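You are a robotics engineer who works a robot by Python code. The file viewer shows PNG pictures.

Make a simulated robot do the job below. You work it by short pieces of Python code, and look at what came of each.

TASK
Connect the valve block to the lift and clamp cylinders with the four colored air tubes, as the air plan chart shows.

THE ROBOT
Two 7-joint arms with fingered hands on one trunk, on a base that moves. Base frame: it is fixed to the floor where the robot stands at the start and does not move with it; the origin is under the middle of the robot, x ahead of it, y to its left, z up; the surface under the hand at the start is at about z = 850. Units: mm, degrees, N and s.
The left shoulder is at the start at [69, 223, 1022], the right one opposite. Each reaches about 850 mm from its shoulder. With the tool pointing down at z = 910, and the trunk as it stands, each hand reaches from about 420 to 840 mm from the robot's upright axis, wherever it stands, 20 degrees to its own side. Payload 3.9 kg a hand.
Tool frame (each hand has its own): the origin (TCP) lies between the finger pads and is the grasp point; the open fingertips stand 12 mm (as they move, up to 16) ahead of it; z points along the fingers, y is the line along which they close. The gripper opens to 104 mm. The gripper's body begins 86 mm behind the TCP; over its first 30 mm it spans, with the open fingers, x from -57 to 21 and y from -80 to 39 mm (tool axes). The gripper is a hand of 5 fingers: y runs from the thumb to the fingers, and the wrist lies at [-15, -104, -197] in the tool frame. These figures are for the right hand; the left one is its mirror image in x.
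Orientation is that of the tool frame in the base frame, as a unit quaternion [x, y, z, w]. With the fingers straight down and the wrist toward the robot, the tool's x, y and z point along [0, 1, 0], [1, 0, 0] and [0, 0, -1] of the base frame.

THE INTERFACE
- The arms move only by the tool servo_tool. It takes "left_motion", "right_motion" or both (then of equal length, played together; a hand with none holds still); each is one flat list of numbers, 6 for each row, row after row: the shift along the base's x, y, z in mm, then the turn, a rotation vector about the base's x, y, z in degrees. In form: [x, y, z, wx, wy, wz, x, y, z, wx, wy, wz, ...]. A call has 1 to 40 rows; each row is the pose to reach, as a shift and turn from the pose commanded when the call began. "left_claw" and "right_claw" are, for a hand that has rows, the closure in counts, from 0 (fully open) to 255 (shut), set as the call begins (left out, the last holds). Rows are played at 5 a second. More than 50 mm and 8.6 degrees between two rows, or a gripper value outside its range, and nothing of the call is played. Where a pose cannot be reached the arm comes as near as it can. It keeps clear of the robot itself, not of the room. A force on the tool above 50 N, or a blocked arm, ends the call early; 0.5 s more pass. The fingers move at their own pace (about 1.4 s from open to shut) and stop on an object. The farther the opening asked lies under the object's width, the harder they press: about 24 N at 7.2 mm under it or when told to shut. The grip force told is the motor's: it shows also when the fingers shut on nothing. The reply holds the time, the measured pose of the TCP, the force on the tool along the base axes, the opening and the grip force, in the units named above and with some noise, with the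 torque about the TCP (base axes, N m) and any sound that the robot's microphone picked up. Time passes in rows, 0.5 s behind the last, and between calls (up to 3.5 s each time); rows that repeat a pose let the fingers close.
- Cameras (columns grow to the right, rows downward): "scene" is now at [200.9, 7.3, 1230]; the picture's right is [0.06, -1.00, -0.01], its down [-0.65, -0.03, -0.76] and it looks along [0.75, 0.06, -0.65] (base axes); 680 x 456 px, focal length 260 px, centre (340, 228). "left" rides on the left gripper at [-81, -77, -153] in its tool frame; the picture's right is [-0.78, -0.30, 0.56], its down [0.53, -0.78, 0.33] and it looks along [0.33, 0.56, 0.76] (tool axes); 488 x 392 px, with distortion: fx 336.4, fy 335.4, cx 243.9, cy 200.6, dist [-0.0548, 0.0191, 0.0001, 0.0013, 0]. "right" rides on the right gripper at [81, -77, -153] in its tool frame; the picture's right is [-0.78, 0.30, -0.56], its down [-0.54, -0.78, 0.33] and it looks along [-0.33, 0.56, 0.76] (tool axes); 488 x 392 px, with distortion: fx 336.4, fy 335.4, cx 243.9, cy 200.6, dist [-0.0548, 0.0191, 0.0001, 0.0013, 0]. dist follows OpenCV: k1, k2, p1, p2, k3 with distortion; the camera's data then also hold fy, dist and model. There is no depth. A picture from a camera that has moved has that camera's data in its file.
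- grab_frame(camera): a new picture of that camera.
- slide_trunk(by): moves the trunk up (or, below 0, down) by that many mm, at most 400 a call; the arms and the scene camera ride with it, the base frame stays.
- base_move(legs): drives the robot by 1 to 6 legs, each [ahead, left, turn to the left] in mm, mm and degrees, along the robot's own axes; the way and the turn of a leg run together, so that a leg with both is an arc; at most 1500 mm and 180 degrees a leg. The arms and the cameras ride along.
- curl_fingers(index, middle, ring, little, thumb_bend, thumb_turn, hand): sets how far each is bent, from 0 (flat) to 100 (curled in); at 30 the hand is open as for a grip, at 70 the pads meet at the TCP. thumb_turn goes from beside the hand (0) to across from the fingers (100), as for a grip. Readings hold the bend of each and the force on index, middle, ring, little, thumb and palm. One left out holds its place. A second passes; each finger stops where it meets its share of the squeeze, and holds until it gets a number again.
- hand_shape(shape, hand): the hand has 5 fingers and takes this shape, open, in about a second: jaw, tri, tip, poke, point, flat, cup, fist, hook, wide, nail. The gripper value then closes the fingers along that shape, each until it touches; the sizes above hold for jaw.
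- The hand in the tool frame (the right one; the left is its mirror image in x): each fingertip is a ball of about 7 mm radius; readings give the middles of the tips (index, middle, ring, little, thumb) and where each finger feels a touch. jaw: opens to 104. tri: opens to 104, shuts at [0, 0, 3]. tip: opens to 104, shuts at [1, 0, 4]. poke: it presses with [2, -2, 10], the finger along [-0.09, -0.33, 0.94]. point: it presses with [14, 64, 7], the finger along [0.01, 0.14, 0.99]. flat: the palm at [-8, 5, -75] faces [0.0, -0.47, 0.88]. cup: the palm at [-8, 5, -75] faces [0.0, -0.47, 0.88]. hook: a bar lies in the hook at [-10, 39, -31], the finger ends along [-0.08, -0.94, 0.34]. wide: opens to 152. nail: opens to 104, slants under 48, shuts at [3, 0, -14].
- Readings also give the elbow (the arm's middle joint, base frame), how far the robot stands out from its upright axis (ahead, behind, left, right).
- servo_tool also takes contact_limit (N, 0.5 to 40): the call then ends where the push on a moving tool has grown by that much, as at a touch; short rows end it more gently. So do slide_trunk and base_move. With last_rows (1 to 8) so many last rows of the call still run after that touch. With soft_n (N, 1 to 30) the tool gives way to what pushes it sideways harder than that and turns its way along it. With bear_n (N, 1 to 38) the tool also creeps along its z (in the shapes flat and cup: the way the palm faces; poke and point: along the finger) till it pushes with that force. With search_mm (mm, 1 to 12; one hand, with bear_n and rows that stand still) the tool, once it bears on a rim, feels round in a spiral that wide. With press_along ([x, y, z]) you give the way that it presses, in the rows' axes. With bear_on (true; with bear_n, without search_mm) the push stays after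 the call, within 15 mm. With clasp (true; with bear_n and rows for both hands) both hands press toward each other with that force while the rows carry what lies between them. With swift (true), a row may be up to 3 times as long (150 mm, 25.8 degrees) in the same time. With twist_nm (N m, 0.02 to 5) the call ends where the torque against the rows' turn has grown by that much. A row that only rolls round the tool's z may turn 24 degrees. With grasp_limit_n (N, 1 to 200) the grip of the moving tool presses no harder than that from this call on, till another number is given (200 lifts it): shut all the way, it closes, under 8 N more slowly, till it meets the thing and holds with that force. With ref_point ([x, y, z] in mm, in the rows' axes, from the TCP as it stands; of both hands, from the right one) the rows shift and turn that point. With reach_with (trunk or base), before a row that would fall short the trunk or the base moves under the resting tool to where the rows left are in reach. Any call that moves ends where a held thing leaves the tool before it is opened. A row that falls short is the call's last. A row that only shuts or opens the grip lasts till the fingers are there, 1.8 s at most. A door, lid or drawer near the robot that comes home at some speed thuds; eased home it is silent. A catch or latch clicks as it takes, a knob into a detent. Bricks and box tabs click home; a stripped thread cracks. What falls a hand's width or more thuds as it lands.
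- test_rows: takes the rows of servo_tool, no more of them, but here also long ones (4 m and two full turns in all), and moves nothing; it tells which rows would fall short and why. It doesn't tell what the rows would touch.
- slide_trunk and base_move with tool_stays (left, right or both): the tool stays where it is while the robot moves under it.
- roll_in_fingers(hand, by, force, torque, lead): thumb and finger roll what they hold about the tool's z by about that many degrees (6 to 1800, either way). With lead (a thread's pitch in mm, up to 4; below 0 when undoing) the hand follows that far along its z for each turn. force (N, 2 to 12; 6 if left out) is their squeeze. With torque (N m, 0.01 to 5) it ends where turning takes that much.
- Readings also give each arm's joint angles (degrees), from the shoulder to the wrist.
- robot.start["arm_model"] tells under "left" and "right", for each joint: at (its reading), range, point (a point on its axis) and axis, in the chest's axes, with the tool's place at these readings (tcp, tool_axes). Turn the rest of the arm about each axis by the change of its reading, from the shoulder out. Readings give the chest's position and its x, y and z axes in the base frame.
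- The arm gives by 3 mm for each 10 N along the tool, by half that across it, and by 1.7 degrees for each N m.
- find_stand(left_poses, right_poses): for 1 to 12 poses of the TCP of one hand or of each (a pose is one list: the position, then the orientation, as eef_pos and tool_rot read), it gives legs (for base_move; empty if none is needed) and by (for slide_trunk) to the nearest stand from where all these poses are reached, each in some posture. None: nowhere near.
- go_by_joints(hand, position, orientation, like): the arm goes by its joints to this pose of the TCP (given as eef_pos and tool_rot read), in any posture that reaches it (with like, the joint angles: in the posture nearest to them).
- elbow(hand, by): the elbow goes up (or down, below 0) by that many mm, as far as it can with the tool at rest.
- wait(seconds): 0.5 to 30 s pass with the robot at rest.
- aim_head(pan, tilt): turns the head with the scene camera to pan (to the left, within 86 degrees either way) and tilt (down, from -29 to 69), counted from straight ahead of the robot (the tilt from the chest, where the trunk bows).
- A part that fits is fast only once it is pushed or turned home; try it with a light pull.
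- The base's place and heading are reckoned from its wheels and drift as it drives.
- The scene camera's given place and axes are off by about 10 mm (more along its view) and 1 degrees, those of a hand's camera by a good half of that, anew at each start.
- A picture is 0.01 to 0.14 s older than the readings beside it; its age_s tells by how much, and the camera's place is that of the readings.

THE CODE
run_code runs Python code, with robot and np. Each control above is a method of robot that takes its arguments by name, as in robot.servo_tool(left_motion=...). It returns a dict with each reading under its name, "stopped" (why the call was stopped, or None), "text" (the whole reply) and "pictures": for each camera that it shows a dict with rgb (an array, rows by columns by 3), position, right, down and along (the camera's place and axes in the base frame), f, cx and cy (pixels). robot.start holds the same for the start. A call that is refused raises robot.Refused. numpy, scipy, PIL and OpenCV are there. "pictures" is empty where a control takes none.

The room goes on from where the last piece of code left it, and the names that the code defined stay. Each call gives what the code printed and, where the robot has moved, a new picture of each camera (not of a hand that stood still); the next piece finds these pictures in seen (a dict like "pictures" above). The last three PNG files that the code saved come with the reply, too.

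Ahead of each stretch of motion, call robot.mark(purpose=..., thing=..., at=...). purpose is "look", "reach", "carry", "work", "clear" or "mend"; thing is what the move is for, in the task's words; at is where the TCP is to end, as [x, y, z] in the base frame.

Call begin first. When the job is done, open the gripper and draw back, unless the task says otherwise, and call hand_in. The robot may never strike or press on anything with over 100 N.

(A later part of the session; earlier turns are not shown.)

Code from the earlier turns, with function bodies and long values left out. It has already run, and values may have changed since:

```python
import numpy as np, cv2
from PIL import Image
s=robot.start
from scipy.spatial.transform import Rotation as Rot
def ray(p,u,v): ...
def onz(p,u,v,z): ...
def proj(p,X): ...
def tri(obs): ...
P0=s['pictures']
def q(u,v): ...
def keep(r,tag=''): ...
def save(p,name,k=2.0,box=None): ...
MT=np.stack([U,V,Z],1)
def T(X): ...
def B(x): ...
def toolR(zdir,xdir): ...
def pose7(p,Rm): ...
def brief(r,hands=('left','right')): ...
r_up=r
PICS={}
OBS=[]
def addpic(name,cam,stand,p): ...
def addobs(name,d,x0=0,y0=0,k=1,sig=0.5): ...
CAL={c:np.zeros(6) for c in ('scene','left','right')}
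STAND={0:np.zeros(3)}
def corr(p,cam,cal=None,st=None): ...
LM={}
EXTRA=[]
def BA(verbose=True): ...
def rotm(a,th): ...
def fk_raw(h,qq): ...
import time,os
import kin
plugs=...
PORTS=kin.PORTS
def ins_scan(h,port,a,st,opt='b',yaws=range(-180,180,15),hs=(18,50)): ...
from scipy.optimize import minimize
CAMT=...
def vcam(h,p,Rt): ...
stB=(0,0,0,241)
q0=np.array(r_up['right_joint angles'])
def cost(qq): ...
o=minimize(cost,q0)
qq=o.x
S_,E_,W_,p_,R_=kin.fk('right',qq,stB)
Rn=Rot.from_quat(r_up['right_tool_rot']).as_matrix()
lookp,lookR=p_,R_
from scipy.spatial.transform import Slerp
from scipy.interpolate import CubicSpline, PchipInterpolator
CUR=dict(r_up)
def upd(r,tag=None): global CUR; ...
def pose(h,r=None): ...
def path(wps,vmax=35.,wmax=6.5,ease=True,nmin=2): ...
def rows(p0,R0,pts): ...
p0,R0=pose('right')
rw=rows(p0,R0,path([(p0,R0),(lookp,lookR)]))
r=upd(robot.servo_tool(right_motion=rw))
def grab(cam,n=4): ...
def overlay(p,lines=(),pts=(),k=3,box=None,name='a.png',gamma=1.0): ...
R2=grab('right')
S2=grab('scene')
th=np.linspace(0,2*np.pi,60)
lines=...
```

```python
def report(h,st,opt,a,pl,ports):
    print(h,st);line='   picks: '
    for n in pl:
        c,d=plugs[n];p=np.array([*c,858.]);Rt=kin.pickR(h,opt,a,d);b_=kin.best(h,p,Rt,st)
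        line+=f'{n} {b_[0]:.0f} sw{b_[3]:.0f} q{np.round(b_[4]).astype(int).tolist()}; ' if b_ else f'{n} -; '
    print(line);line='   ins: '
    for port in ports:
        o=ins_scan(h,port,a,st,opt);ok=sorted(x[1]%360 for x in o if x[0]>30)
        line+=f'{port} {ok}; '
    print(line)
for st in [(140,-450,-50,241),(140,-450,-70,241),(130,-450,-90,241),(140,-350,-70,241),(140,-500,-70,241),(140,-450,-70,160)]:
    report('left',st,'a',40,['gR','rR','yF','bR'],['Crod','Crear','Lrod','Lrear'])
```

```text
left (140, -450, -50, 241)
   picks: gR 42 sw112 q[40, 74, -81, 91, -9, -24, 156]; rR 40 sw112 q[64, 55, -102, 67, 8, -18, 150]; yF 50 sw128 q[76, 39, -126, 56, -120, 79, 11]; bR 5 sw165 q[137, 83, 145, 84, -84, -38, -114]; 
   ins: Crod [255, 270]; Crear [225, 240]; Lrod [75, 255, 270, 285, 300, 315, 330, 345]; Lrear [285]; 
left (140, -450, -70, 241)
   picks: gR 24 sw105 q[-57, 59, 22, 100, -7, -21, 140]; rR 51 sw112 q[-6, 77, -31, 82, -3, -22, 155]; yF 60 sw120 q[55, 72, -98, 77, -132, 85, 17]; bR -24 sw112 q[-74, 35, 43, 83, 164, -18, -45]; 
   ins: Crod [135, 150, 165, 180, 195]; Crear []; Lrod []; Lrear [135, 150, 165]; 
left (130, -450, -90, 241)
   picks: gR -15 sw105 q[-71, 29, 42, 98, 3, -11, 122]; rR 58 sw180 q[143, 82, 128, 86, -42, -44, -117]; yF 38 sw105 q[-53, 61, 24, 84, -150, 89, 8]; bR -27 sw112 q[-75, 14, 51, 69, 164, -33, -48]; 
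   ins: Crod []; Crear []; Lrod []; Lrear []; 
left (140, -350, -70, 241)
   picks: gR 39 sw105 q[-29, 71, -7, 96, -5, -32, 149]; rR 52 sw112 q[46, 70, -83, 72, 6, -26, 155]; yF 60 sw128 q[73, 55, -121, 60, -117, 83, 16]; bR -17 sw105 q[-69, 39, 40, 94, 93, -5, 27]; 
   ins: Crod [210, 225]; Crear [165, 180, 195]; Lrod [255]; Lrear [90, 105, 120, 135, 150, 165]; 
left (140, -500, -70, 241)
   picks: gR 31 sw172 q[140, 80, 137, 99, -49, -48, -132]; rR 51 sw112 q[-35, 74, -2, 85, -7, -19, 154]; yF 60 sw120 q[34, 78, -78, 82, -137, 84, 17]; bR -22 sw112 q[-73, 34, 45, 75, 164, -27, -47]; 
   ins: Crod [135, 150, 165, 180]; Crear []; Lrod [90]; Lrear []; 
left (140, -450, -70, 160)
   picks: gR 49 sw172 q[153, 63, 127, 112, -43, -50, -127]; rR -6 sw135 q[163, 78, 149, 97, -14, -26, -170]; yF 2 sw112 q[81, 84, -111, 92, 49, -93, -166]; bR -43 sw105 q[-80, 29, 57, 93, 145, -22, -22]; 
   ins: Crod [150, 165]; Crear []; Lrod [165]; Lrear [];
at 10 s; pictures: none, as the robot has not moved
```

```python
def table(h,p,Rt,st):
    o=kin.ik(h,p,Rt,st,kin.SW)
    if o is None: return None
    Q,S_,E_,W_=o;m=np.minimum(Q-kin.LO,kin.HI-Q);m[...,3]=np.minimum(m[...,3],Q[...,3]-25);m[...,1]=np.minimum(m[...,1],92-Q[...,1]);m[...,5]=np.minimum(m[...,5],abs(Q[...,5])-5)
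    c=kin.armclear(S_,E_,W_);return np.minimum(np.minimum(c[:,None],60),3*np.minimum(m.min(-1),20)),Q
def pair(h,opt,a,pl,port,sts,top=4,yaws=range(0,360,15)):
    c,d=plugs[pl] if isinstance(pl,str) else pl;p=np.array([*c,858.]);Rp=kin.pickR(h,opt,a,d);out=[]
    if kin.handclear(h,p,Rp)[0]<0: print('hand hits',kin.handclear(h,p,Rp))
    ins=[]
    for yaw in yaws:
        Ri=kin.insR(h,kin.plugdir(h,opt,a),yaw);pi=np.array(PORTS[port])+[0,0,20];hc=kin.handclear(h,pi,Ri)
        if hc[0]>25 and hc[1]>3: ins.append((yaw,Ri,pi))
    for st in sts:
        t1=table(h,p,Rp,st)
        if t1 is None or t1[0].max()<15: continue
        for yaw,Ri,pi in ins:
            t2=table(h,pi,Ri,st)
            if t2 is None: continue
            for br in (0,1):
                i=t1[0][:,br].argmax();j=t2[0][:,br].argmax();sc=min(t1[0][i,br],t2[0][j,br])
                if sc<15: continue
                dq=np.abs(t1[1][i,br]-t2[1][j,br]);ang=np.degrees(Rot.from_matrix(Ri@Rp.T).magnitude())
                r1=kin.SW[t1[0][:,br]>12];r2=kin.SW[t2[0][:,br]>12]
                out.append((sc-dq.max()/10-ang/10,sc,st,yaw,br,(r1.min(),r1.max()),(r2.min(),r2.max()),np.round(t1[1][i,br]).astype(int).tolist(),np.round(t2[1][j,br]).astype(int).tolist(),round(ang)))
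    out.sort(key=lambda x:-x[0]);print(h,opt,a,pl,'->',port)
    for o in out[:top]: print('   %.0f sc %.0f'%o[:2],o[2],'yaw',o[3],'br',o[4],'sw',[float(x) for x in o[5]+o[6]],o[7],o[8],'rot',o[9])
    return out
t0=time.time()
stL=[(145,bv,hd,241) for bv in (-500,-420,-340,-260,-180) for hd in (-15,-30,-45,-60)]
stR=[(145,bv,hd,241) for bv in (-500,-420,-340,-260,-180,-100,-20,60) for hd in (0,15,30,45,60)]
for pl,port in [('gR','Crod'),('rR','Crear'),('yF','Lrod'),('bR','Lrear')]:
    pair('left','a',40,pl,port,stL,3); pair('right','b',40,pl,port,stR,2)
stL2=[(145,bv,hd,241) for bv in (-420,-340,-260,-180,-100,-20,60) for hd in (-15,-30,-45,-60)]
for pl,port in [('rL','A'),('gL','D'),('bL','B')]:
    pair('right','a',40,pl,port,stR,3); pair('left','b',40,pl,port,stL2,2)
print(time.time()-t0)
```

```text
left a 40 gR -> Crod
   18 sc 43 (145, -180, -60, 241) yaw 195 br 0 sw [90.0, 120.0, 105.0, 127.5] [68, 48, -109, 69, 12, -35, 158] [86, 60, -124, 78, 136, -100, 153] rot 129
   17 sc 42 (145, -260, -60, 241) yaw 195 br 0 sw [90.0, 112.5, 105.0, 127.5] [53, 61, -89, 82, 5, -36, 152] [89, 72, -127, 88, 130, -99, 151] rot 129
   15 sc 42 (145, -340, -45, 241) yaw 210 br 0 sw [97.5, 120.0, 105.0, 127.5] [68, 51, -110, 79, 2, -30, 157] [87, 66, -125, 83, 133, -100, 152] rot 139
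right b 40 gR -> Crod
   42 sc 60 (145, -500, 45, 241) yaw 135 br 1 sw [0.0, 135.0, 7.5, 127.5] [67, 47, -102, 77, -144, 91, -102] [13, 35, -19, 101, -114, 47, -149] rot 98
   41 sc 60 (145, -420, 45, 241) yaw 135 br 1 sw [7.5, 135.0, 22.5, 120.0] [77, 57, -122, 86, -140, 83, -95] [7, 59, -28, 108, -97, 28, -151] rot 98
left a 40 rR -> Crear
   15 sc 50 (145, -420, -60, 241) yaw 195 br 0 sw [90.0, 120.0, 165.0, 180.0] [54, 66, -92, 74, 4, -23, 154] [151, 69, 128, 94, 135, -74, 110] rot 129
   15 sc 44 (145, -500, -60, 241) yaw 135 br 0 sw [97.5, 135.0, 172.5, 180.0] [28, 75, -66, 81, -4, -20, 154] [146, 64, 127, 122, 70, -62, 129] rot 98
   15 sc 44 (145, -500, -60, 241) yaw 150 br 0 sw [97.5, 135.0, 172.5, 180.0] [28, 75, -66, 81, -4, -20, 154] [147, 64, 126, 114, 89, -59, 119] rot 104
right b 40 rR -> Crear
   44 sc 60 (145, -500, 45, 241) yaw 135 br 1 sw [15.0, 135.0, 22.5, 135.0] [74, 58, -116, 73, -140, 74, -105] [40, 35, -52, 85, -115, 31, -134] rot 98
   42 sc 60 (145, -420, 45, 241) yaw 135 br 1 sw [30.0, 135.0, 30.0, 127.5] [78, 67, -126, 77, -143, 67, -103] [31, 47, -49, 97, -112, 29, -134] rot 98
left a 40 yF -> Lrod
   18 sc 55 (145, -420, -60, 241) yaw 285 br 1 sw [90.0, 135.0, 180.0, 180.0] [76, 51, -125, 64, -120, 81, 16] [152, 72, 120, 82, 34, 78, -48] rot 129
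   18 sc 36 (145, -420, -45, 241) yaw 255 br 1 sw [105.0, 142.5, 90.0, 135.0] [76, 24, -134, 42, -109, 76, 6] [55, 75, -85, 56, -35, 101, -17] rot 112
   16 sc 38 (145, -420, -45, 241) yaw 270 br 1 sw [105.0, 142.5, 97.5, 127.5] [76, 24, -134, 42, -109, 76, 6] [14, 79, -38, 67, -36, 90, -4] rot 120
right b 40 yF -> Lrod
   43 sc 60 (145, -340, 60, 241) yaw 150 br 1 sw [15.0, 165.0, 30.0, 112.5] [-22, 34, 53, 77, -103, 53, 73] [-35, 59, 27, 81, -51, 63, 152] rot 94
   42 sc 60 (145, -340, 45, 241) yaw 150 br 1 sw [0.0, 135.0, 7.5, 135.0] [6, 31, 39, 72, -119, 62, 70] [16, 64, -26, 72, -49, 62, 152] rot 94
left a 40 bR -> Lrear
   17 sc 34 (145, -180, -30, 241) yaw 90 br 0 sw [60.0, 120.0, 105.0, 135.0] [53, 45, -82, 75, 19, -23, 115] [89, 23, -128, 86, 56, -101, 84] rot 90
   17 sc 34 (145, -180, -30, 241) yaw 105 br 0 sw [60.0, 120.0, 112.5, 135.0] [53, 45, -82, 75, 19, -23, 115] [91, 17, -133, 73, 72, -100, 88] rot 91
   16 sc 33 (145, -260, -45, 241) yaw 90 br 0 sw [97.5, 135.0, 112.5, 120.0] [34, 75, -75, 91, -12, -20, 155] [92, 57, -134, 110, 47, -104, 93] rot 90
right b 40 bR -> Lrear
   36 sc 54 (145, -420, 60, 241) yaw 90 br 0 sw [82.5, 135.0, 45.0, 97.5] [77, 39, -120, 62, 58, -87, 85] [14, 58, -37, 108, -2, -52, 137] rot 90
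   36 sc 54 (145, -340, 60, 241) yaw 90 br 0 sw [90.0, 135.0, 52.5, 105.0] [70, 54, -109, 78, 46, -92, 87] [-7, 69, -25, 116, -8, -47, 148] rot 90
right a 40 rL -> A
   16 sc 38 (145, -100, 45, 241) yaw 60 br 1 sw [112.5, 135.0, 90.0, 127.5] [20, 79, -63, 77, 6, 19, 121] [62, 58, -91, 95, -47, 19, 47] rot 143
   15 sc 38 (145, -180, 45, 241) yaw 75 br 1 sw [105.0, 135.0, 82.5, 135.0] [80, 69, -134, 79, 64, 18, 80] [80, 39, -115, 71, -7, 35, 14] rot 153
   14 sc 38 (145, -180, 45, 241) yaw 90 br 1 sw [105.0, 135.0, 82.5, 135.0] [80, 69, -134, 79, 64, 18, 80] [82, 31, -121, 55, -2, 57, 5] rot 163
left b 40 rL -> A
   27 sc 55 (145, -260, -45, 241) yaw 330 br 0 sw [97.5, 135.0, 22.5, 75.0] [77, 50, -120, 73, 58, -91, 92] [-47, -2, 64, 119, 31, -33, 74] rot 95
   26 sc 55 (145, -260, -45, 241) yaw 330 br 1 sw [97.5, 135.0, 22.5, 67.5] [77, 50, -120, 73, -122, 91, -88] [-41, -5, 69, 119, -144, 37, -116] rot 95
right a 40 gL -> D
   18 sc 36 (145, -180, 60, 241) yaw 270 br 0 sw [97.5, 135.0, 120.0, 135.0] [35, 73, -73, 77, -1, -18, 152] [91, 26, -135, 83, 80, -103, 101] rot 90
   17 sc 40 (145, -340, 60, 241) yaw 45 br 0 sw [90.0, 127.5, 82.5, 127.5] [64, 51, -102, 56, 17, -20, 147] [89, 58, -131, 102, -36, -18, 63] rot 149
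   14 sc 38 (145, -260, 60, 241) yaw 45 br 0 sw [90.0, 120.0, 90.0, 120.0] [56, 63, -94, 69, 7, -21, 152] [89, 71, -133, 112, -45, -18, 63] rot 149
left b 40 gL -> D
   44 sc 60 (145, 60, -60, 241) yaw 255 br 0 sw [15.0, 142.5, 0.0, 150.0] [38, 33, -23, 50, -12, -90, 44] [-26, 5, 43, 123, 56, -56, 23] rot 91
   42 sc 60 (145, 60, -60, 241) yaw 240 br 0 sw [15.0, 142.5, 0.0, 150.0] [38, 33, -23, 50, -12, -90, 44] [-22, 11, 46, 115, 70, -68, 9] rot 94
right a 40 bL -> B
   23 sc 39 (145, -180, 60, 241) yaw 285 br 0 sw [97.5, 135.0, 112.5, 135.0] [72, 34, -117, 48, 25, -25, 154] [88, 14, -133, 69, 73, -100, 87] rot 91
   20 sc 37 (145, -20, 45, 241) yaw 270 br 0 sw [97.5, 120.0, 120.0, 135.0] [70, 40, -111, 65, 11, -26, 153] [91, 15, -135, 83, 76, -102, 98] rot 90
   20 sc 37 (145, -100, 45, 241) yaw 285 br 0 sw [105.0, 127.5, 105.0, 135.0] [76, 22, -129, 47, 24, -20, 160] [90, 6, -134, 75, 69, -98, 87] rot 91
left b 40 bL -> B
   46 sc 60 (145, 60, -30, 241) yaw 285 br 0 sw [0.0, 135.0, 0.0, 105.0] [25, 19, -6, 73, -30, -79, 18] [-15, 1, 16, 124, 20, -52, 47] rot 91
   45 sc 60 (145, -260, -30, 241) yaw 315 br 0 sw [30.0, 135.0, 7.5, 180.0] [2, 47, 14, 67, 0, -53, 8] [-30, 6, 54, 118, 43, -45, 46] rot 98
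8.205031633377075
at 10 s; pictures: none, as the robot has not moved
```

```python
addpic('R2','right',0,R2)
addobs('R2',dict(Crod=(1378,120),mA=(674,303),mB=(749,349),mC=(825,396),mD=(904,440),mLrear=(1112,417),cBL=(621,386)),0,0,3.5)
for pl,port in [('gR','Crod'),('yF','Lrod'),('rR','Crear')]:
    o=pair('right','b',40,pl,port,[(145,-420,45,241)],4)
def leg_to(u,v,hd,k):
    """constant-twist leg to a stand given in the table frame; k = present drift id"""
    x,y,a=CUR['robot x, y, heading'];d=STAND[k];w=Rot.from_euler('z',d[2],degrees=True).apply([x,y,0])+[d[0],d[1],0];a+=d[2]
    D=B([u,v,0])-w;phi=hd+24-a;ph=np.radians(phi);f=1 if abs(ph)<1e-3 else (ph/2)/np.sin(ph/2)
    vv=f*Rot.from_euler('z',-a-phi/2,degrees=True).apply(D);return [round(float(vv[0]),1),round(float(vv[1]),1),round(float(phi),1)]
lg=leg_to(140,-420,45,0);print(lg)
robot.mark(purpose='reach',thing='green air tube',at=[float(a) for a in B([487,-235,1254])])
r=upd(robot.base_move(legs=[lg]));brief(r);print(T([*r['robot x, y, heading'][:2],0]))
r=upd(robot.aim_head(pan=-45,tilt=52))
```

```text
right b 40 gR -> Crod
   41 sc 60 (145, -420, 45, 241) yaw 135 br 1 sw [7.5, 135.0, 22.5, 120.0] [77, 57, -122, 86, -140, 83, -95] [7, 59, -28, 108, -97, 28, -151] rot 98
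   41 sc 60 (145, -420, 45, 241) yaw 135 br 0 sw [7.5, 135.0, 0.0, 120.0] [12, 26, 0, 86, -26, -91, 25] [-2, 25, 7, 108, 67, -64, 16] rot 98
   40 sc 60 (145, -420, 45, 241) yaw 150 br 0 sw [7.5, 135.0, 0.0, 127.5] [12, 26, 0, 86, -26, -91, 25] [7, 21, 10, 98, 73, -81, 1] rot 104
   38 sc 60 (145, -420, 45, 241) yaw 165 br 0 sw [7.5, 135.0, 7.5, 105.0] [12, 26, 0, 86, -26, -91, 25] [17, 23, 5, 86, 79, -91, -10] rot 112
right b 40 yF -> Lrod
   41 sc 60 (145, -420, 45, 241) yaw 150 br 0 sw [0.0, 135.0, 0.0, 105.0] [18, 18, 43, 74, 42, -67, -110] [23, 25, 20, 70, 73, -92, -16] rot 94
   40 sc 60 (145, -420, 45, 241) yaw 150 br 1 sw [0.0, 135.0, 0.0, 135.0] [18, 18, 43, 74, -138, 67, 70] [41, 62, -59, 70, -40, 52, 152] rot 94
   40 sc 60 (145, -420, 45, 241) yaw 135 br 0 sw [0.0, 135.0, 0.0, 127.5] [18, 18, 43, 74, 42, -67, -110] [16, 17, 29, 84, 64, -87, -6] rot 98
   38 sc 60 (145, -420, 45, 241) yaw 135 br 1 sw [0.0, 135.0, 90.0, 127.5] [18, 18, 43, 74, -138, 67, 70] [51, 72, -81, 84, -21, 27, 149] rot 98
right b 40 rR -> Crear
   42 sc 60 (145, -420, 45, 241) yaw 135 br 1 sw [30.0, 135.0, 30.0, 127.5] [78, 67, -126, 77, -143, 67, -103] [31, 47, -49, 97, -112, 29, -134] rot 98
   39 sc 60 (145, -420, 45, 241) yaw 135 br 0 sw [0.0, 135.0, 30.0, 127.5] [18, 14, 36, 77, -40, -65, -2] [31, 47, -49, 97, 68, -29, 46] rot 98
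   37 sc 60 (145, -420, 45, 241) yaw 150 br 0 sw [0.0, 135.0, 22.5, 127.5] [18, 14, 36, 77, -40, -65, -2] [26, 33, -26, 86, 83, -55, 10] rot 104
   35 sc 60 (145, -420, 45, 241) yaw 165 br 0 sw [0.0, 135.0, 22.5, 135.0] [18, 14, 36, 77, -40, -65, -2] [35, 30, -30, 72, 94, -67, -8] rot 112
[64.5, -465.7, 69.0]
t 13.4 stopped: None | base [296.6, -314.6, 69.8] chest [284.1, -340.7, 1277.3] pitch 0.1 trunk [-392.0, 0.0] out [535.0, 299.0, 500.0, 475.0]
left T [ 277.4   92.9 1443. ] F [-0.8, -0.2, -0.3] Tq [-0.02, -0.02, 0.02] w 103.8 gf 0.2 ff [0.1, 0.0, 0.0, 0.0, 0.1, 0.0] q [116.2, 39.6, -56.1, 83.3, 77.3, -115.2, 38.2] elb [   8.    59.4 1401.4]
right T [ 485.1 -217.1 1252. ] F [-0.8, 0.8, -0.4] Tq [0.04, -0.02, 0.01] w 103.5 gf 0.0 ff [0.1, 0.0, 0.0, 0.0, 0.1, 0.1] q [97.3, 35.8, -71.8, 85.3, -58.1, 104.9, -138.5] elb [ 625.  -482.1 1318.3]
   cut short : leg 1
[ 143. -408.    0.]
at 15 s; pictures: scene, right, left
```

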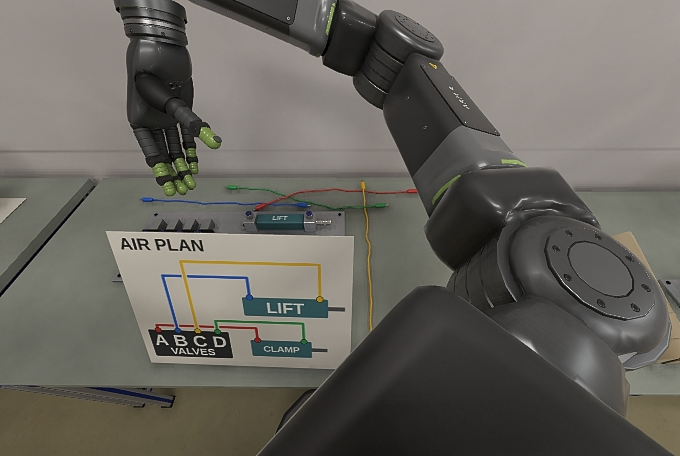

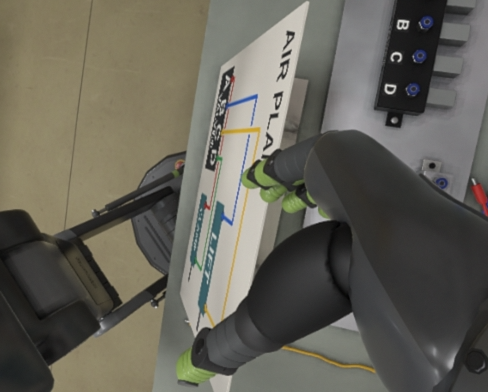

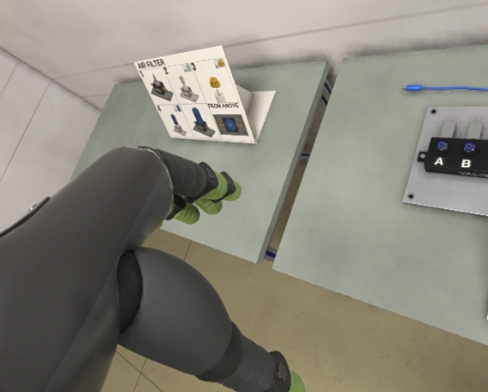

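```python
print(r['text'])
R3=grab('right');S3=grab('scene');L3=grab('left');r3=CUR
STAND[1]=np.zeros(3)
addpic('R3','right',1,R3);addpic('S3','scene',1,S3);addpic('L3','left',1,L3)
def show(name,k=3,box=None,out='a.png',gamma=1.,lms=None):
    cam,st,p=PICS[name];pc=corr(p,cam,st=STAND[st]);pts=[]
    for n,X in LM.items():
        if (lms is None or n in lms) and (X-pc['position'])@pc['along']>20: pts.append((X,(255,0,255),n))
    overlay(pc,pts=pts,k=k,box=box,name=out,gamma=gamma)
show('R3',3.4,None,'a.png',.8,[]);show('S3',5,(100,165,440,385),'b.png',1,[]);show('L3',7,(380,70,488,230),'c.png',1,[])
```

```text
time_s: 15.0
left_eef_pos: [217.0, 198.3, 1443.0]
left_tool_rot: [0.175, 0.985, 0.002, 0.0]
left_ft_force: [0.4, 0.4, 0.8]
left_ft_torque: [0.02, -0.01, 0.02]
left_gripper_width: 103.8
left_gripper_force: 0.0
left_shape: jaw
left_bend: [30.0, 30.0, 30.0, 30.0, 30.0, 97.0]
left_finger forces: [0.1, 0.0, 0.0, 0.0, 0.0, 0.0]
left_fingertips: [[-6.2, 58.3, 4.0], [10.9, 58.9, 4.1], [27.7, 60.6, -0.2], [43.3, 56.5, -19.0], [0.4, -58.7, 1.4]]
left_joint angles: [116.2, 39.6, -56.1, 83.3, 77.3, -115.2, 38.2]
left_elbow: [-16.8, 57.5, 1401.4]
right_eef_pos: [532.6, -2.1, 1251.2]
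right_tool_rot: [-0.058, 0.896, -0.384, -0.213]
right_ft_force: [-1.2, 0.9, -1.1]
right_ft_torque: [-0.03, -0.05, 0.0]
right_gripper_width: 103.5
right_gripper_force: 0.2
right_shape: jaw
right_bend: [30.0, 30.0, 30.0, 30.0, 30.0, 97.0]
right_finger forces: [0.1, 0.0, 0.1, 0.0, 0.0, 0.0]
right_fingertips: [[5.8, 58.1, 2.9], [-11.6, 59.1, 4.5], [-27.6, 59.5, -0.5], [-42.7, 58.0, -18.3], [0.6, -59.5, 1.8]]
right_joint angles: [97.3, 35.8, -71.8, 85.2, -58.2, 104.9, -138.5]
right_elbow: [767.1, -186.2, 1318.3]
trunk travel left (down, up): [-392.0, 0.0]
robot x, y, heading: [296.7, -314.7, 69.8]
stands out: [535.0, 299.0, 499.0, 475.0]
chest position: [283.5, -341.8, 1277.2]
chest axes: [[0.3451, 0.9386, -0.0019], [-0.9386, 0.3451, -0.0003], [0.0004, 0.0018, 1.0]]
head pan, tilt: [-45.0, 52.0]
at 15 s; pictures: a.png, b.png, c.png
```

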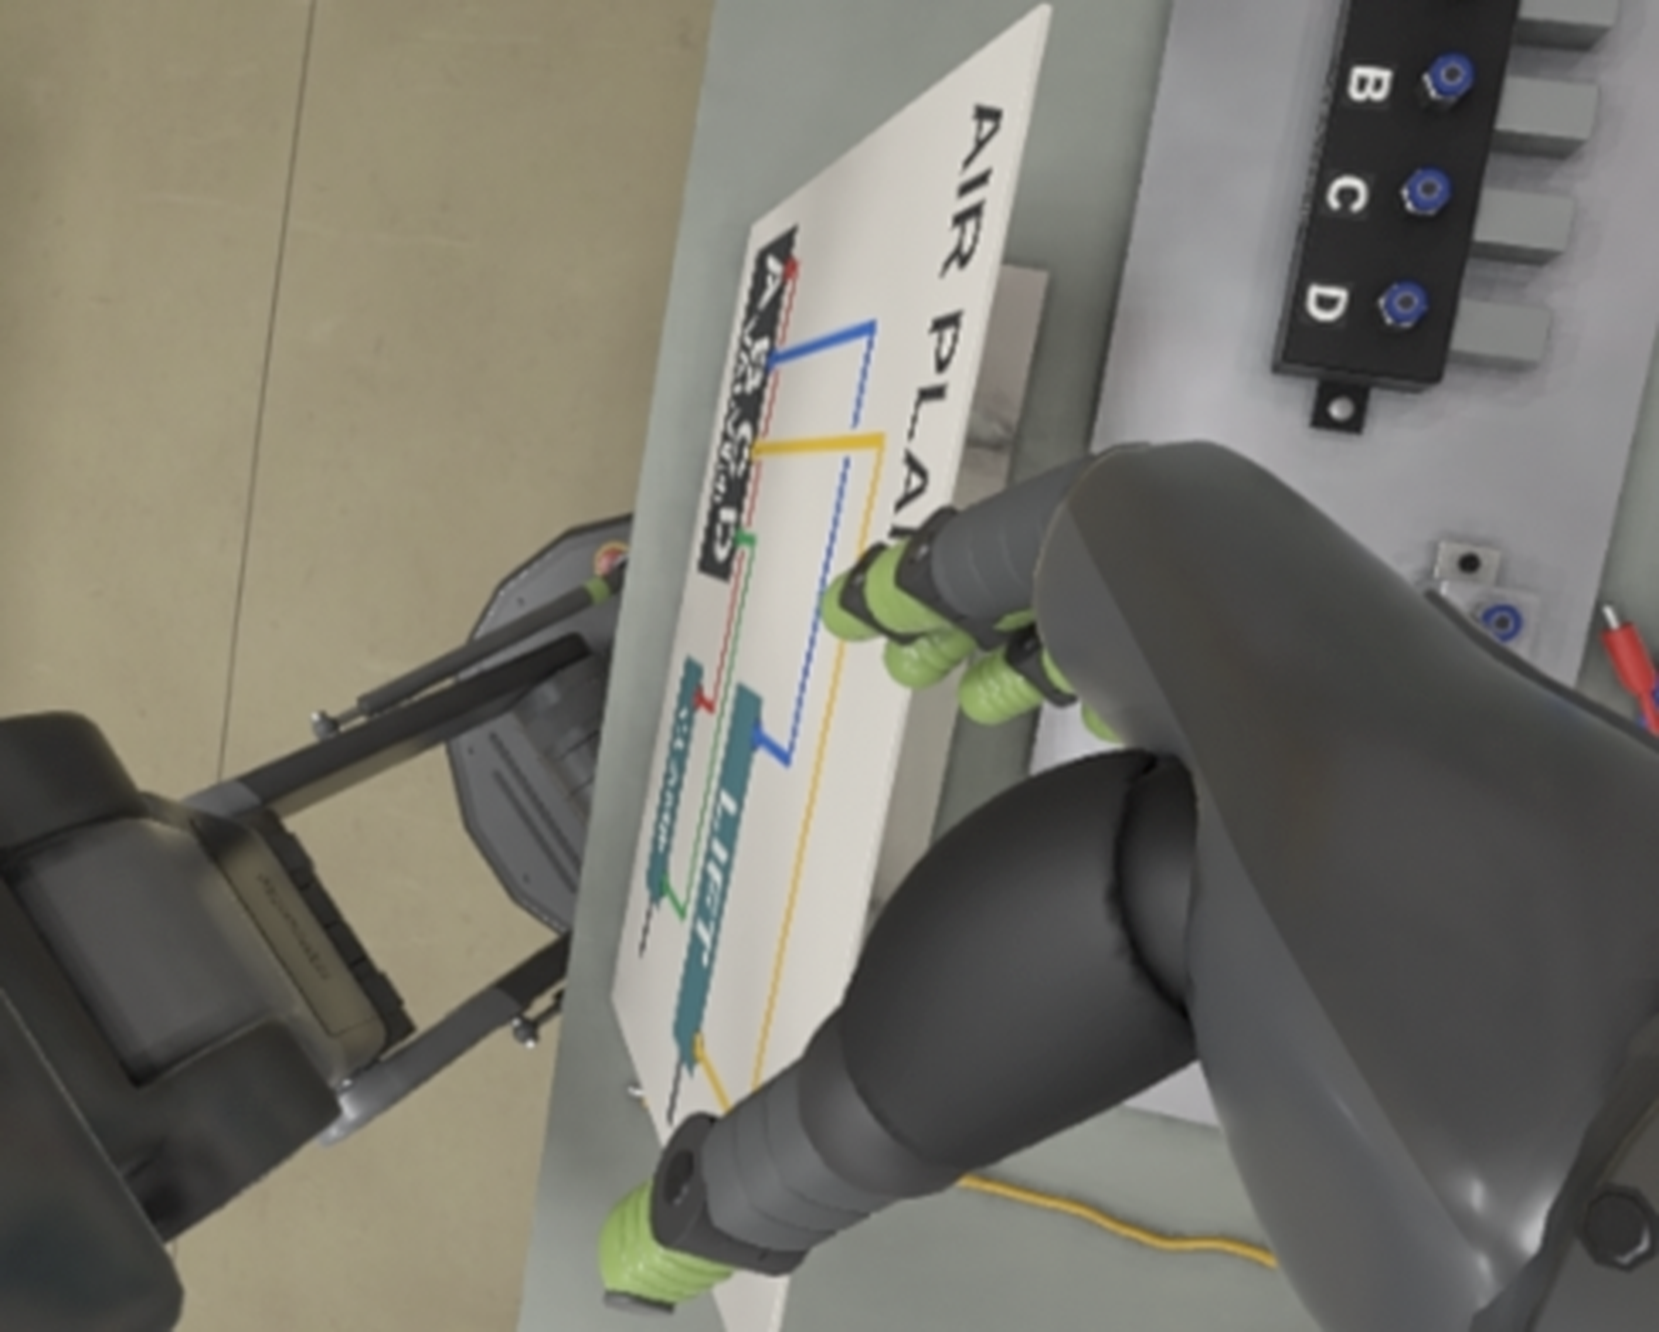

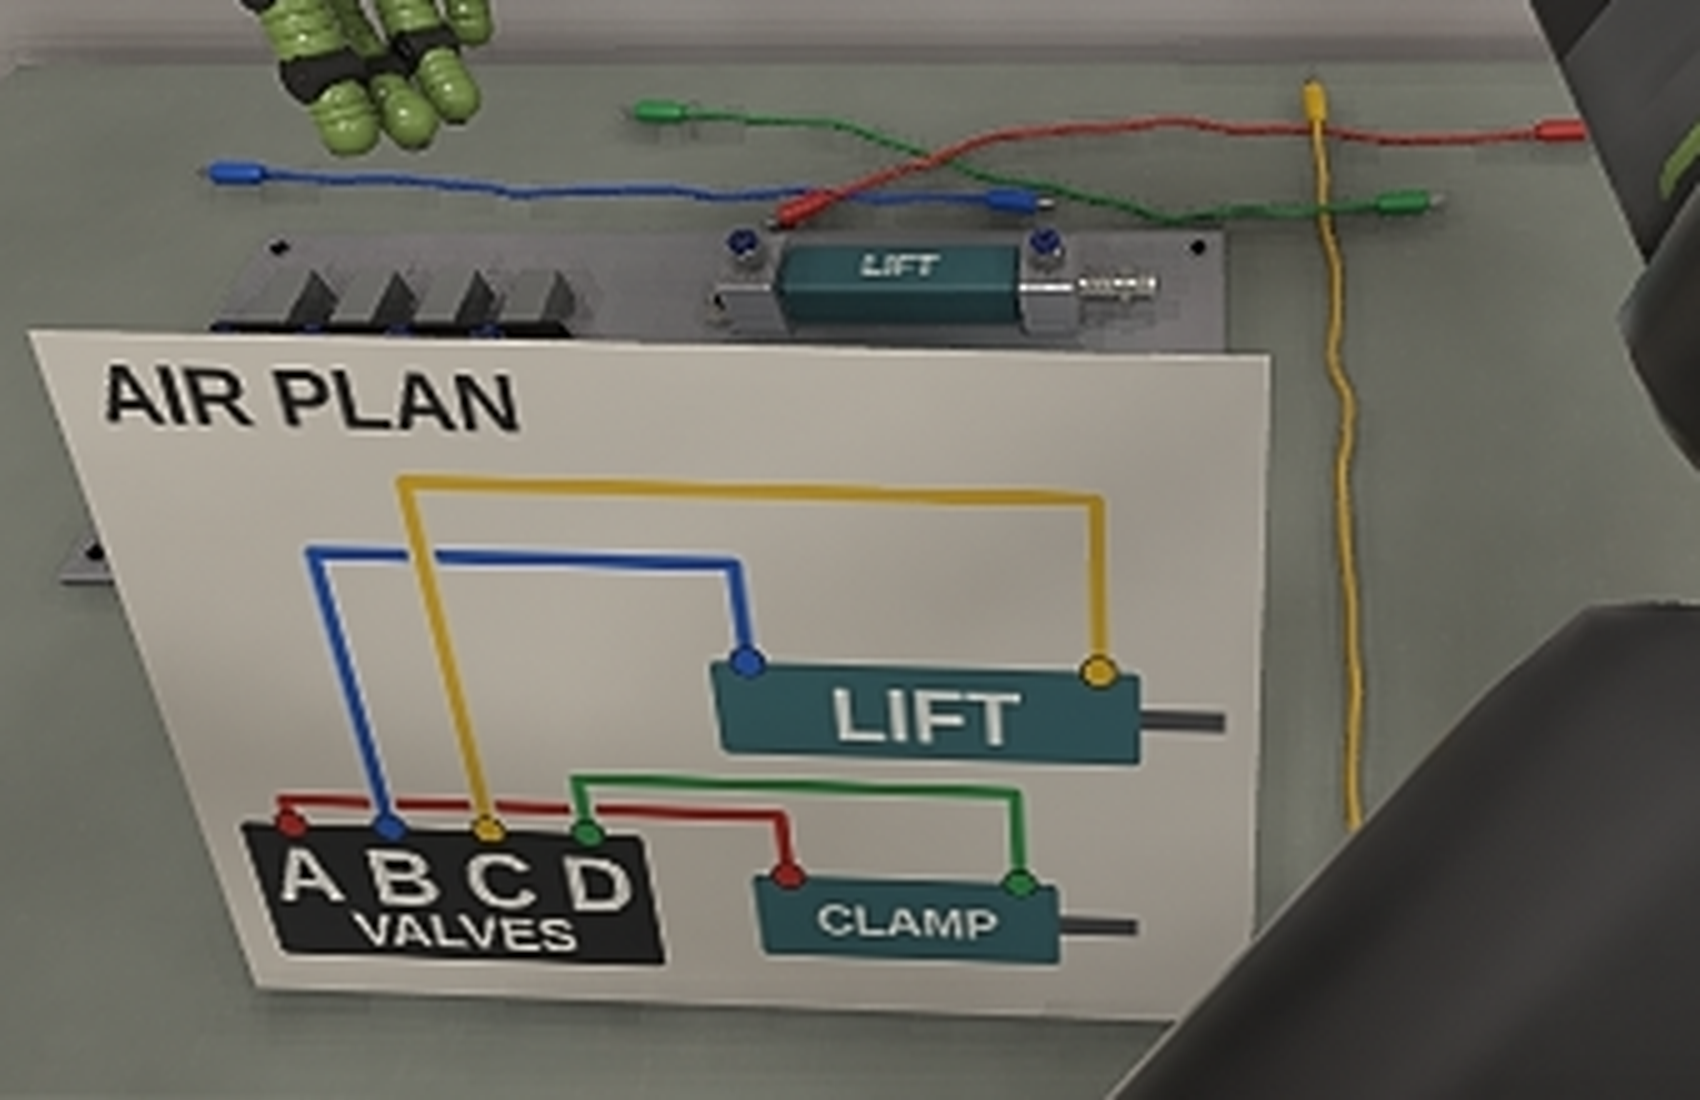

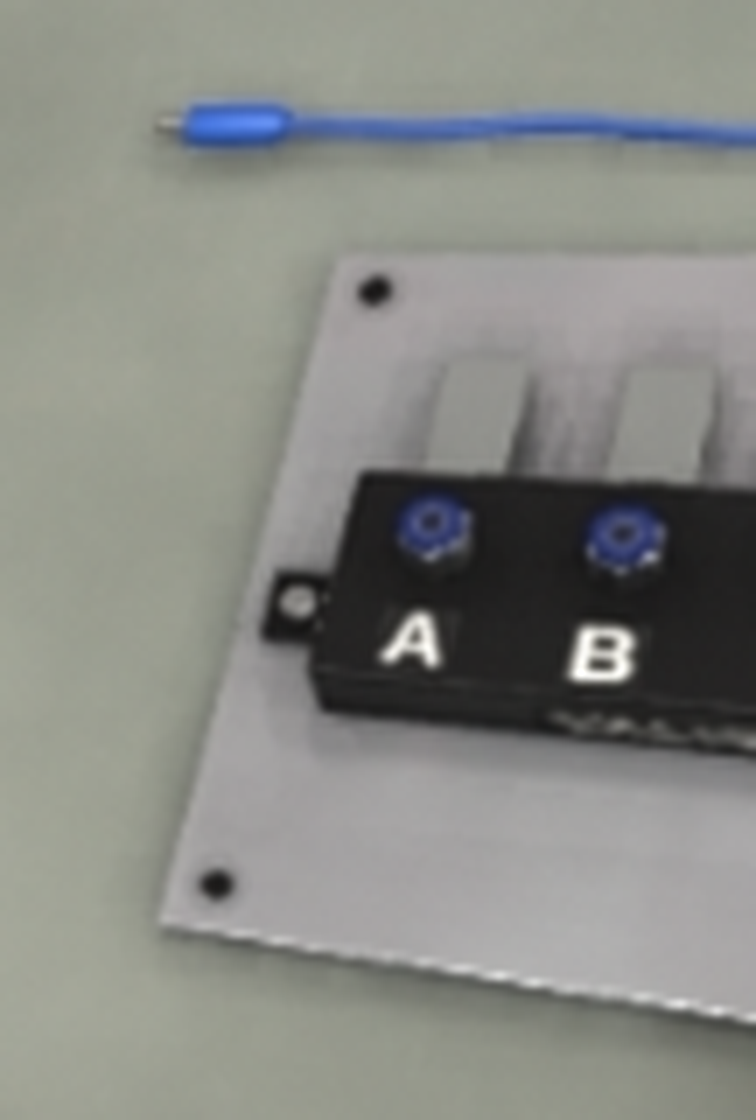

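```python
addobs('R3',dict(B=(1451,74),C=(1428,188),D=(1405,301),Lrear=(1502,622),fL=(1469,563),sR=(1341,408),rL=(1607,605),cBL=(753,224),cBR=(612,996),cTL=(1046,3)),0,0,3.4)
addobs('S3',dict(Lrear=(743,240),Lrod=(1046,240),hBL=(279,247),hBR=(1198,246),cTL=(28,330),cTR=(1270,355),cBL=(257,988),bL=(197,173),gL=(622,110),bR=(1055,204),gR=(1445,201),mLrear=(747,662),mLrod=(1098,671),mCrear=(788,875),mCrod=(1020,883),mA=(290,824),mB=(389,827),mC=(488,829),mD=(588,832)),100,165,5)
addobs('L3',dict(A=(432,523),B=(623,533),hBL=(375,290),hFL=(216,884),sL=(297,602),bL=(155,124)),380,70,7)
import inspect
PE_SIG=np.array([.5,.5,.5,.12,.12,.12])
PE={}
from scipy.sparse import lil_matrix
def BA(verbose=True,nfev=25):
    names=sorted({o[1] for o in OBS}); names=[n for n in names if sum(o[1]==n for o in OBS)>=2]
    for n in names:
        if n not in LM: LM[n]=tri([(corr(PICS[o[0]][2],PICS[o[0]][0],st=STAND[PICS[o[0]][1]]),o[2],o[3]) for o in OBS if o[1]==n])[0]
    cams=list(CAL); sts=[k for k in STAND if k!=0]
    ob={n:[o for o in OBS if o[0]==n and o[1] in names] for n in PICS}; pn=[n for n in PICS if ob[n]]
    ix={};i=0;x0=[]
    for key,v in [(('c',c),CAL[c]) for c in cams]+[(('s',k),STAND[k]) for k in sts]+[(('p',n),PE.get(n,np.zeros(6))) for n in pn]+[(('l',n),LM[n]) for n in names]:
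        ix[key]=np.arange(i,i+len(v));i+=len(v);x0+=list(v)
    x=np.array(x0,float)
    def gs(x,k): return x[ix['s',k]] if k else np.zeros(3)
    def picres(x,n):
        cam,k,p=PICS[n];return proj(corr(p,cam,x[ix['c',cam]]+x[ix['p',n]],gs(x,k)),np.array([x[ix['l',o[1]]] for o in ob[n]]))-np.array([o[2:4] for o in ob[n]])
    def extra(x):
        lm={n:x[ix['l',n]] for n in names};st={k:gs(x,k) for k in STAND};cal={c:x[ix['c',c]] for c in cams}
        return np.concatenate([np.atleast_1d(f(lm,st,cal)) for f in EXTRA])
    pw=np.zeros(len(x))
    for c in cams: pw[ix['c',c]]=1/(np.array([6,6,10,.7,.7,.7]) if c=='scene' else np.array([3.5,3.5,6,.45,.45,.45]))
    for k in sts: pw[ix['s',k]]=1/np.array([40,40,3])
    for n in pn: pw[ix['p',n]]=1/PE_SIG
    for it in range(8):
        H=np.diag(pw**2+1e-8);g=pw**2*x
        for n in pn:
            cam,k,p=PICS[n];sg=np.array([[o[4]] for o in ob[n]]);e=picres(x,n)/sg;w=1/np.sqrt(np.sqrt(1+(e**2).sum(1,keepdims=True)/6))
            idx=np.concatenate([ix['c',cam],ix['p',n]]+([ix['s',k]] if k else [])+[ix['l',o[1]] for o in ob[n]]);J=np.zeros((e.size,len(idx)))
            for j,ii in enumerate(idx):
                y=x.copy();y[ii]+=1e-3;J[:,j]=((picres(y,n)/sg-e)*w).ravel()/1e-3
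            H[np.ix_(idx,idx)]+=J.T@J;g[idx]+=J.T@(e*w).ravel()
        e=extra(x);J=np.zeros((len(e),len(x)))
        for key in ix:
            if key[0]!='p':
                for ii in ix[key]:
                    y=x.copy();y[ii]+=1e-3;J[:,ii]=(extra(y)-e)/1e-3
        H+=J.T@J;g+=J.T@e;dx=-np.linalg.solve(H,g);x+=dx
        if abs(dx).max()<.02: break
    C=np.sqrt(np.diag(np.linalg.inv(H)))
    for c in cams: CAL[c]=x[ix['c',c]]
    for k in sts: STAND[k]=x[ix['s',k]]
    for n in pn: PE[n]=x[ix['p',n]]
    for n in names: LM[n]=x[ix['l',n]]
    if verbose:
        for c in cams: print(c,np.round(CAL[c],2).tolist(),'+-',np.round(C[ix['c',c]],2).tolist())
        for k in sts: print('stand',k,np.round(STAND[k],2).tolist())
        D={n:picres(x,n) for n in pn};print({n:round(float(np.sqrt((e**2).mean())),2) for n,e in D.items()})
        for n,e in D.items():
            for o,ee in zip(ob[n],e):
                if np.linalg.norm(ee)>3*o[4]: print('  big',n,o[1],ee)
BA()
print('; '.join(f'{n} {T(LM[n])}' for n in LM))
print({n:np.round(v,2).tolist() for n,v in PE.items()})
```

```text
scene [3.41, -0.08, 12.44, 0.35, -0.79, -0.15] +- [1.5, 1.37, 1.2, 0.14, 0.13, 0.13]
left [-2.32, -2.89, 1.28, 0.37, -0.02, -0.28] +- [1.94, 1.41, 1.52, 0.15, 0.13, 0.15]
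right [5.77, 0.93, -5.65, 0.07, 0.22, -0.08] +- [1.21, 1.58, 1.52, 0.11, 0.12, 0.15]
stand 1 [5.34, -2.58, -0.29]
{'S0': 0.15, 'L0': 0.19, 'R0': 0.2, 'Sd': 0.14, 'S1': 0.22, 'L1': 0.27, 'R1': 0.19, 'R2': 0.2, 'R3': 0.16, 'S3': 0.14, 'L3': 0.21}
A [644.5 124.4 903.6]; B [645.2  76.1 903.6]; C [645.8  28.2 903.6]; Crear [ 590.1 -159.1  916.8]; Crod [ 591.6 -269.2  916.8]; D [646.5 -20.1 903.6]; Lrear [ 710.6 -147.9  915.1]; Lrod [ 712.8 -318.1  915.1]; bL [818.  255.  854.7]; bR [ 798.7 -309.7  853.8]; cBL [339.  -12.9 854.5]; cBR [ 333.3 -433.4  854.5]; cTL [ 490.1  -14.7 1115.2]; cTR [ 485.  -434.7 1115.2]; fC [ 590.6 -132.8  860.4]; fL [ 710.9 -121.1  860.4]; gL [878.7  -8.  856.2]; gR [ 805.2 -558.4  853.6]; hBL [750.9 169.1 858. ]; hBR [ 759.3 -402.9  858. ]; hFL [540.4 166.3 858. ]; mA [384.  -50.5 932.4]; mB [383.4 -90.3 932.3]; mC [ 382.8 -130.3  933.2]; mCrear [ 372.1 -248.2  918.3]; mCrod [ 370.5 -340.6  918.6]; mD [ 382.8 -170.3  932.7]; mLrear [ 423.5 -244.6 1006.2]; mLrod [ 421.1 -374.4 1007.4]; rL [ 777.2 -128.7  852.5]; rR [ 868.3 -668.8  855.2]; sL [635.3 164.5 864.4]; sR [638.5 -61.  864.4]; yF [ 921.6 -480.3  848.4]; yN [ 352.6 -479.9  858.8]
{'S0': [-0.04, 0.12, -0.11, -0.04, -0.0, 0.01], 'L0': [-0.25, 0.24, -0.0, 0.02, -0.09, 0.0], 'R0': [0.2, 0.24, 0.01, -0.02, 0.09, -0.02], 'Sd': [0.04, -0.14, 0.07, 0.03, 0.02, 0.02], 'S1': [0.03, -0.0, 0.01, 0.0, -0.04, -0.03], 'L1': [0.23, -0.27, -0.01, -0.04, 0.1, -0.04], 'R1': [-0.05, -0.15, -0.11, 0.04, -0.03, 0.03], 'R2': [0.01, -0.1, 0.05, 0.03, -0.0, 0.02], 'R3': [-0.04, 0.03, 0.01, -0.05, -0.05, -0.04], 'S3': [0.0, 0.03, 0.05, 0.02, 0.0, -0.01], 'L3': [-0.02, -0.04, 0.02, 0.05, -0.02, 0.02]}
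at 15 s; pictures: none, as the robot has not moved
```

```python
kin.TRI=np.array([[331,850.],[497,850],[494,1120]])
kin.BOX=[([527,-416,848],[771,182,859]),([601,-49,850],[706,154,893]),([690,-339,850],[734,-127,900]),([567,-291,850],[614,-139,903]),([704,-389,868],[723,-339,892]),([582,-339,868],[601,-291,894])]
for n in PORTS: PORTS[n]=tuple(T(LM[n]))
K=1
def RzS(): return Rot.from_euler('z',STAND[K][2],degrees=True).as_matrix()
def O2T(p): return T(RzS()@np.array(p,float)+[STAND[K][0],STAND[K][1],0])
def T2O(x): return RzS().T@(B(x)-[STAND[K][0],STAND[K][1],0])
def RO2T(Rm): return MT.T@RzS()@Rm
def RT2O(Rm): return RzS().T@MT@Rm
def stnow(r=None):
    r=r or CUR;return {'c':O2T(r['chest position']),'R':RO2T(np.array(r['chest axes']).T)}
def tpose(h,r=None):
    p,Rm=pose(h,r);return O2T(p),RO2T(Rm)
HIST=[]
def brief(r,hands=('left','right')):
    upd(r);HIST.append(r)
    print('t',r['time_s'],'stopped:',r['stopped'],'| trunk',r['trunk travel left (down, up)'],'chest',O2T(r['chest position']))
    for h in hands:
        st=stnow(r);S_,E_,W_,p_,R_=kin.fk(h,r[h+'_joint angles'],st)
        print(h,'T',O2T(r[h+'_eef_pos']),'F(t)',RO2T(np.eye(3))@r[h+'_ft_force'],'Tq',r[h+'_ft_torque'],'w',r[h+'_gripper_width'],'gf',r[h+'_gripper_force'],'ff',r[h+'_finger forces'],'\n    q',r[h+'_joint angles'],'sw %.0f clear %.0f'%(kin.swivel(h,S_,E_,W_,st),kin.armclear(S_,E_[None],W_)[0]))
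    for k_,v_ in r.items():
        if k_ not in s: print('  >>',k_,':',v_)
def mark(purpose,thing,x): robot.mark(purpose=purpose,thing=thing,at=[round(float(a),1) for a in T2O(x)])
def chk_joint(h,qa,qb,n=21):
    st=stnow();out=[]
    for t in np.linspace(0,1,n):
        S_,E_,W_,p_,R_=kin.fk(h,np.array(qa)*(1-t)+np.array(qb)*t,st);hc=kin.handclear(h,p_,R_)
        out.append([t*100,*p_,kin.armclear(S_,E_[None],W_)[0],*hc,kin.dbig(p_)])
    return np.array(out)
mark('reach','green air tube',[804,-530,860])
r=robot.hand_shape(shape='tip',hand='right');brief(r,['right']);print(r['right_bend'],r['right_fingertips'])
Rp=kin.pickR('right','b',40,(0,-1));pa=np.array([790,-510,985.])
Q,S_,E_,W_=kin.ik('right',pa,Rp,stnow(),[30,45,60,75]);print(Q[:,0],E_,kin.armclear(S_,E_,W_))
print(chk_joint('right',CUR['right_joint angles'],Q[2,0],11))
```

```text
t 15.9 stopped: None | trunk [-392.0, 0.0] chest [ 121.6 -432.8 1277.2]
right T [ 488.4 -225.6 1251.3] F(t) [0.1 0.3 0.1] Tq [0.01, -0.02, 0.02] w 98.9 gf 0.1 ff [0.0, 0.0, 0.0, 0.0, 0.0, 0.0] 
    q [97.3, 35.8, -71.8, 85.2, -58.2, 104.9, -138.5] sw 76 clear 144
[31.0, 90.0, 93.0, 92.0, 33.0, 97.0] [[-0.1, 58.9, 2.5], [-9.2, -3.6, -43.5], [-24.8, -7.0, -52.0], [-35.8, -9.0, -56.0], [0.6, -59.5, 1.8]]
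[[  19.    30.6    0.8  100.5  -23.3 -107.7   13.3]
 [  20.1   41.7   -9.9  100.5  -10.2 -111.1   25.4]
 [  24.7   52.3  -23.5  100.5    3.6 -111.8   38.2]
 [  35.8   61.6  -43.   100.5   17.2 -109.6   50.7]] [[ 503.8 -600.4 1017.4]
 [ 533.  -639.2 1052.1]
 [ 560.8 -666.6 1097.2]
 [ 585.4 -680.7 1149.8]] [ 68.9  92.4 108.4 120.9]
[[   0.   485.7 -227.6 1252.7  143.8  123.6  325.5  132.9]
 [  10.   452.6 -155.8 1276.8  127.5  121.7  329.3  162.2]
 [  20.   464.   -96.8 1328.5  113.9  146.9  350.1  210.6]
 [  30.   526.9  -61.2 1377.4  103.8  174.3  368.6  259.5]
 [  40.   628.4  -57.  1396.    96.9  160.5  342.5  301.6]
 [  50.   741.2  -87.2 1369.6   95.2  140.5  310.8  188.8]
 [  60.   835.6 -149.  1301.1   99.   112.4  237.5   94.4]
 [  70.   889.6 -233.6 1207.3  104.2   64.6  182.    40.4]
 [  80.   895.2 -329.3 1110.9  103.4   35.4  150.2   34.8]
 [  90.   857.5 -424.6 1032.4  105.2   49.3  129.7   72.5]
 [ 100.   790.  -510.   985.   108.4   91.   111.9  140. ]]
at 16 s; pictures: scene, right
```

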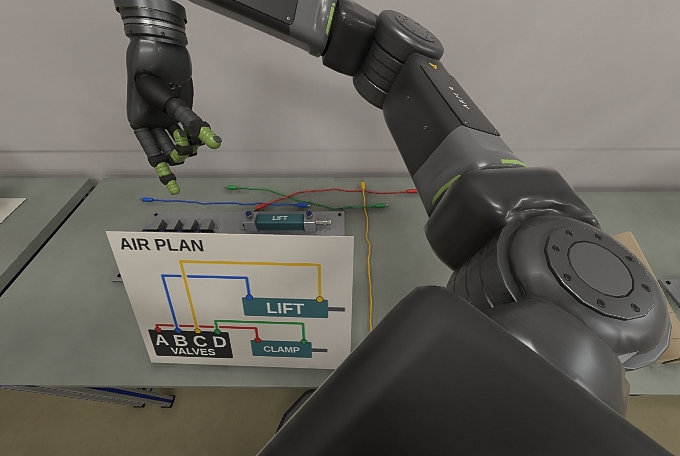

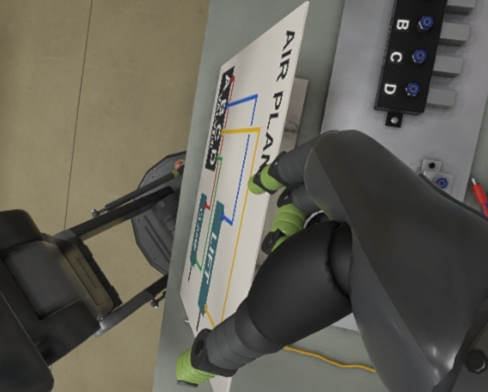

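```python
kin.HS=np.array([[-15,-104,-197,48],[-15,-75,-158,42],[-17,-45,-125,40],[-2,-15,-105,24],[-34,-15,-105,24],[5,18,-88,17],[-14,18,-88,17],[-30,18,-88,17],[-43,14,-90,15],[3,42,-45,11],[0,-52,-95,22],[0,-42,-45,13],[-12,25,-45,11],[-28,22,-48,11],[-42,14,-55,11],[-10,8,-32,9],[-26,5,-38,9],[-38,0,-45,9],[81,-77,-153,25],[45,-77,-153,18]],float)
st=stnow();qa=np.array(CUR['right_joint angles'])
Rp=kin.pickR('right','b',40,(0,-1));pa=np.array([800,-522,925.])
qb=kin.ik('right',pa,Rp,st,[55])[0][0,0];print(qb)
def cst(qm):
    t=np.linspace(0,1,9)[:,None];Qs=np.r_[qa*(1-t)+qm*t,(qm*(1-t)+qb*t)[1:]]
    S_,E_,W_,p_,R_=kin.fk('right',Qs,st);c=np.linalg.norm(np.diff(p_,axis=0),axis=1).sum()/5+np.linalg.norm(np.diff(E_,axis=0),axis=1).sum()/10+np.linalg.norm(qm-qa)/3+np.linalg.norm(qb-qm)/3
    c+=(np.maximum(0,125-kin.dbig(p_))**2).sum()/20+(np.maximum(0,110-kin.dbig(W_))**2).sum()/20+max(0,qm[5]+30)**2+max(0,qm[3]-130)**2
    return c
o=minimize(cst,(qa+qb)/2,method='Powell');qm=o.x;print(qm,o.fun)
print(chk_joint('right',qa,qm,7));print(chk_joint('right',qm,qb,7))
```

```text
[  17.4   46.1  -17.5   93.8   -4.2 -102.9   36.8]
[ 33.5  61.8 -61.  108.2   5.7 -76.1 -25.1] 345.25068786319065
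[[   0.   485.7 -227.6 1252.7  143.8  124.   331.9  132.9]
 [  16.7  449.5 -145.8 1259.2  123.5  102.8  309.5  146.2]
 [  33.3  492.7  -80.7 1285.2  112.9   97.3  289.5  165.2]
 [  50.   607.7  -59.  1264.8  111.4  101.   254.5  184.1]
 [  66.7  734.2 -108.6 1170.4   88.8  100.2  167.8  195.8]
 [  83.3  802.9 -236.  1035.7   71.8   80.7   87.6  127.1]
 [ 100.   782.2 -413.4  929.9   54.    58.9   19.   147.8]]
[[   0.   782.2 -413.4  929.9   54.    58.9   19.   147.8]
 [  16.7  793.9 -422.8  938.6   63.9   73.3   33.1  136.1]
 [  33.3  802.1 -436.3  943.5   72.6   88.5   52.9  127.9]
 [  50.   806.8 -453.4  944.3   82.4  104.5   69.   123.2]
 [  66.7  808.2 -473.6  941.3   89.7   90.1   58.8  121.8]
 [  83.3  806.  -496.5  934.8   97.8   80.    51.8  124. ]
 [ 100.   800.  -522.   925.   106.7   77.    57.6  130. ]]
at 16 s; pictures: none, as the robot has not moved
```

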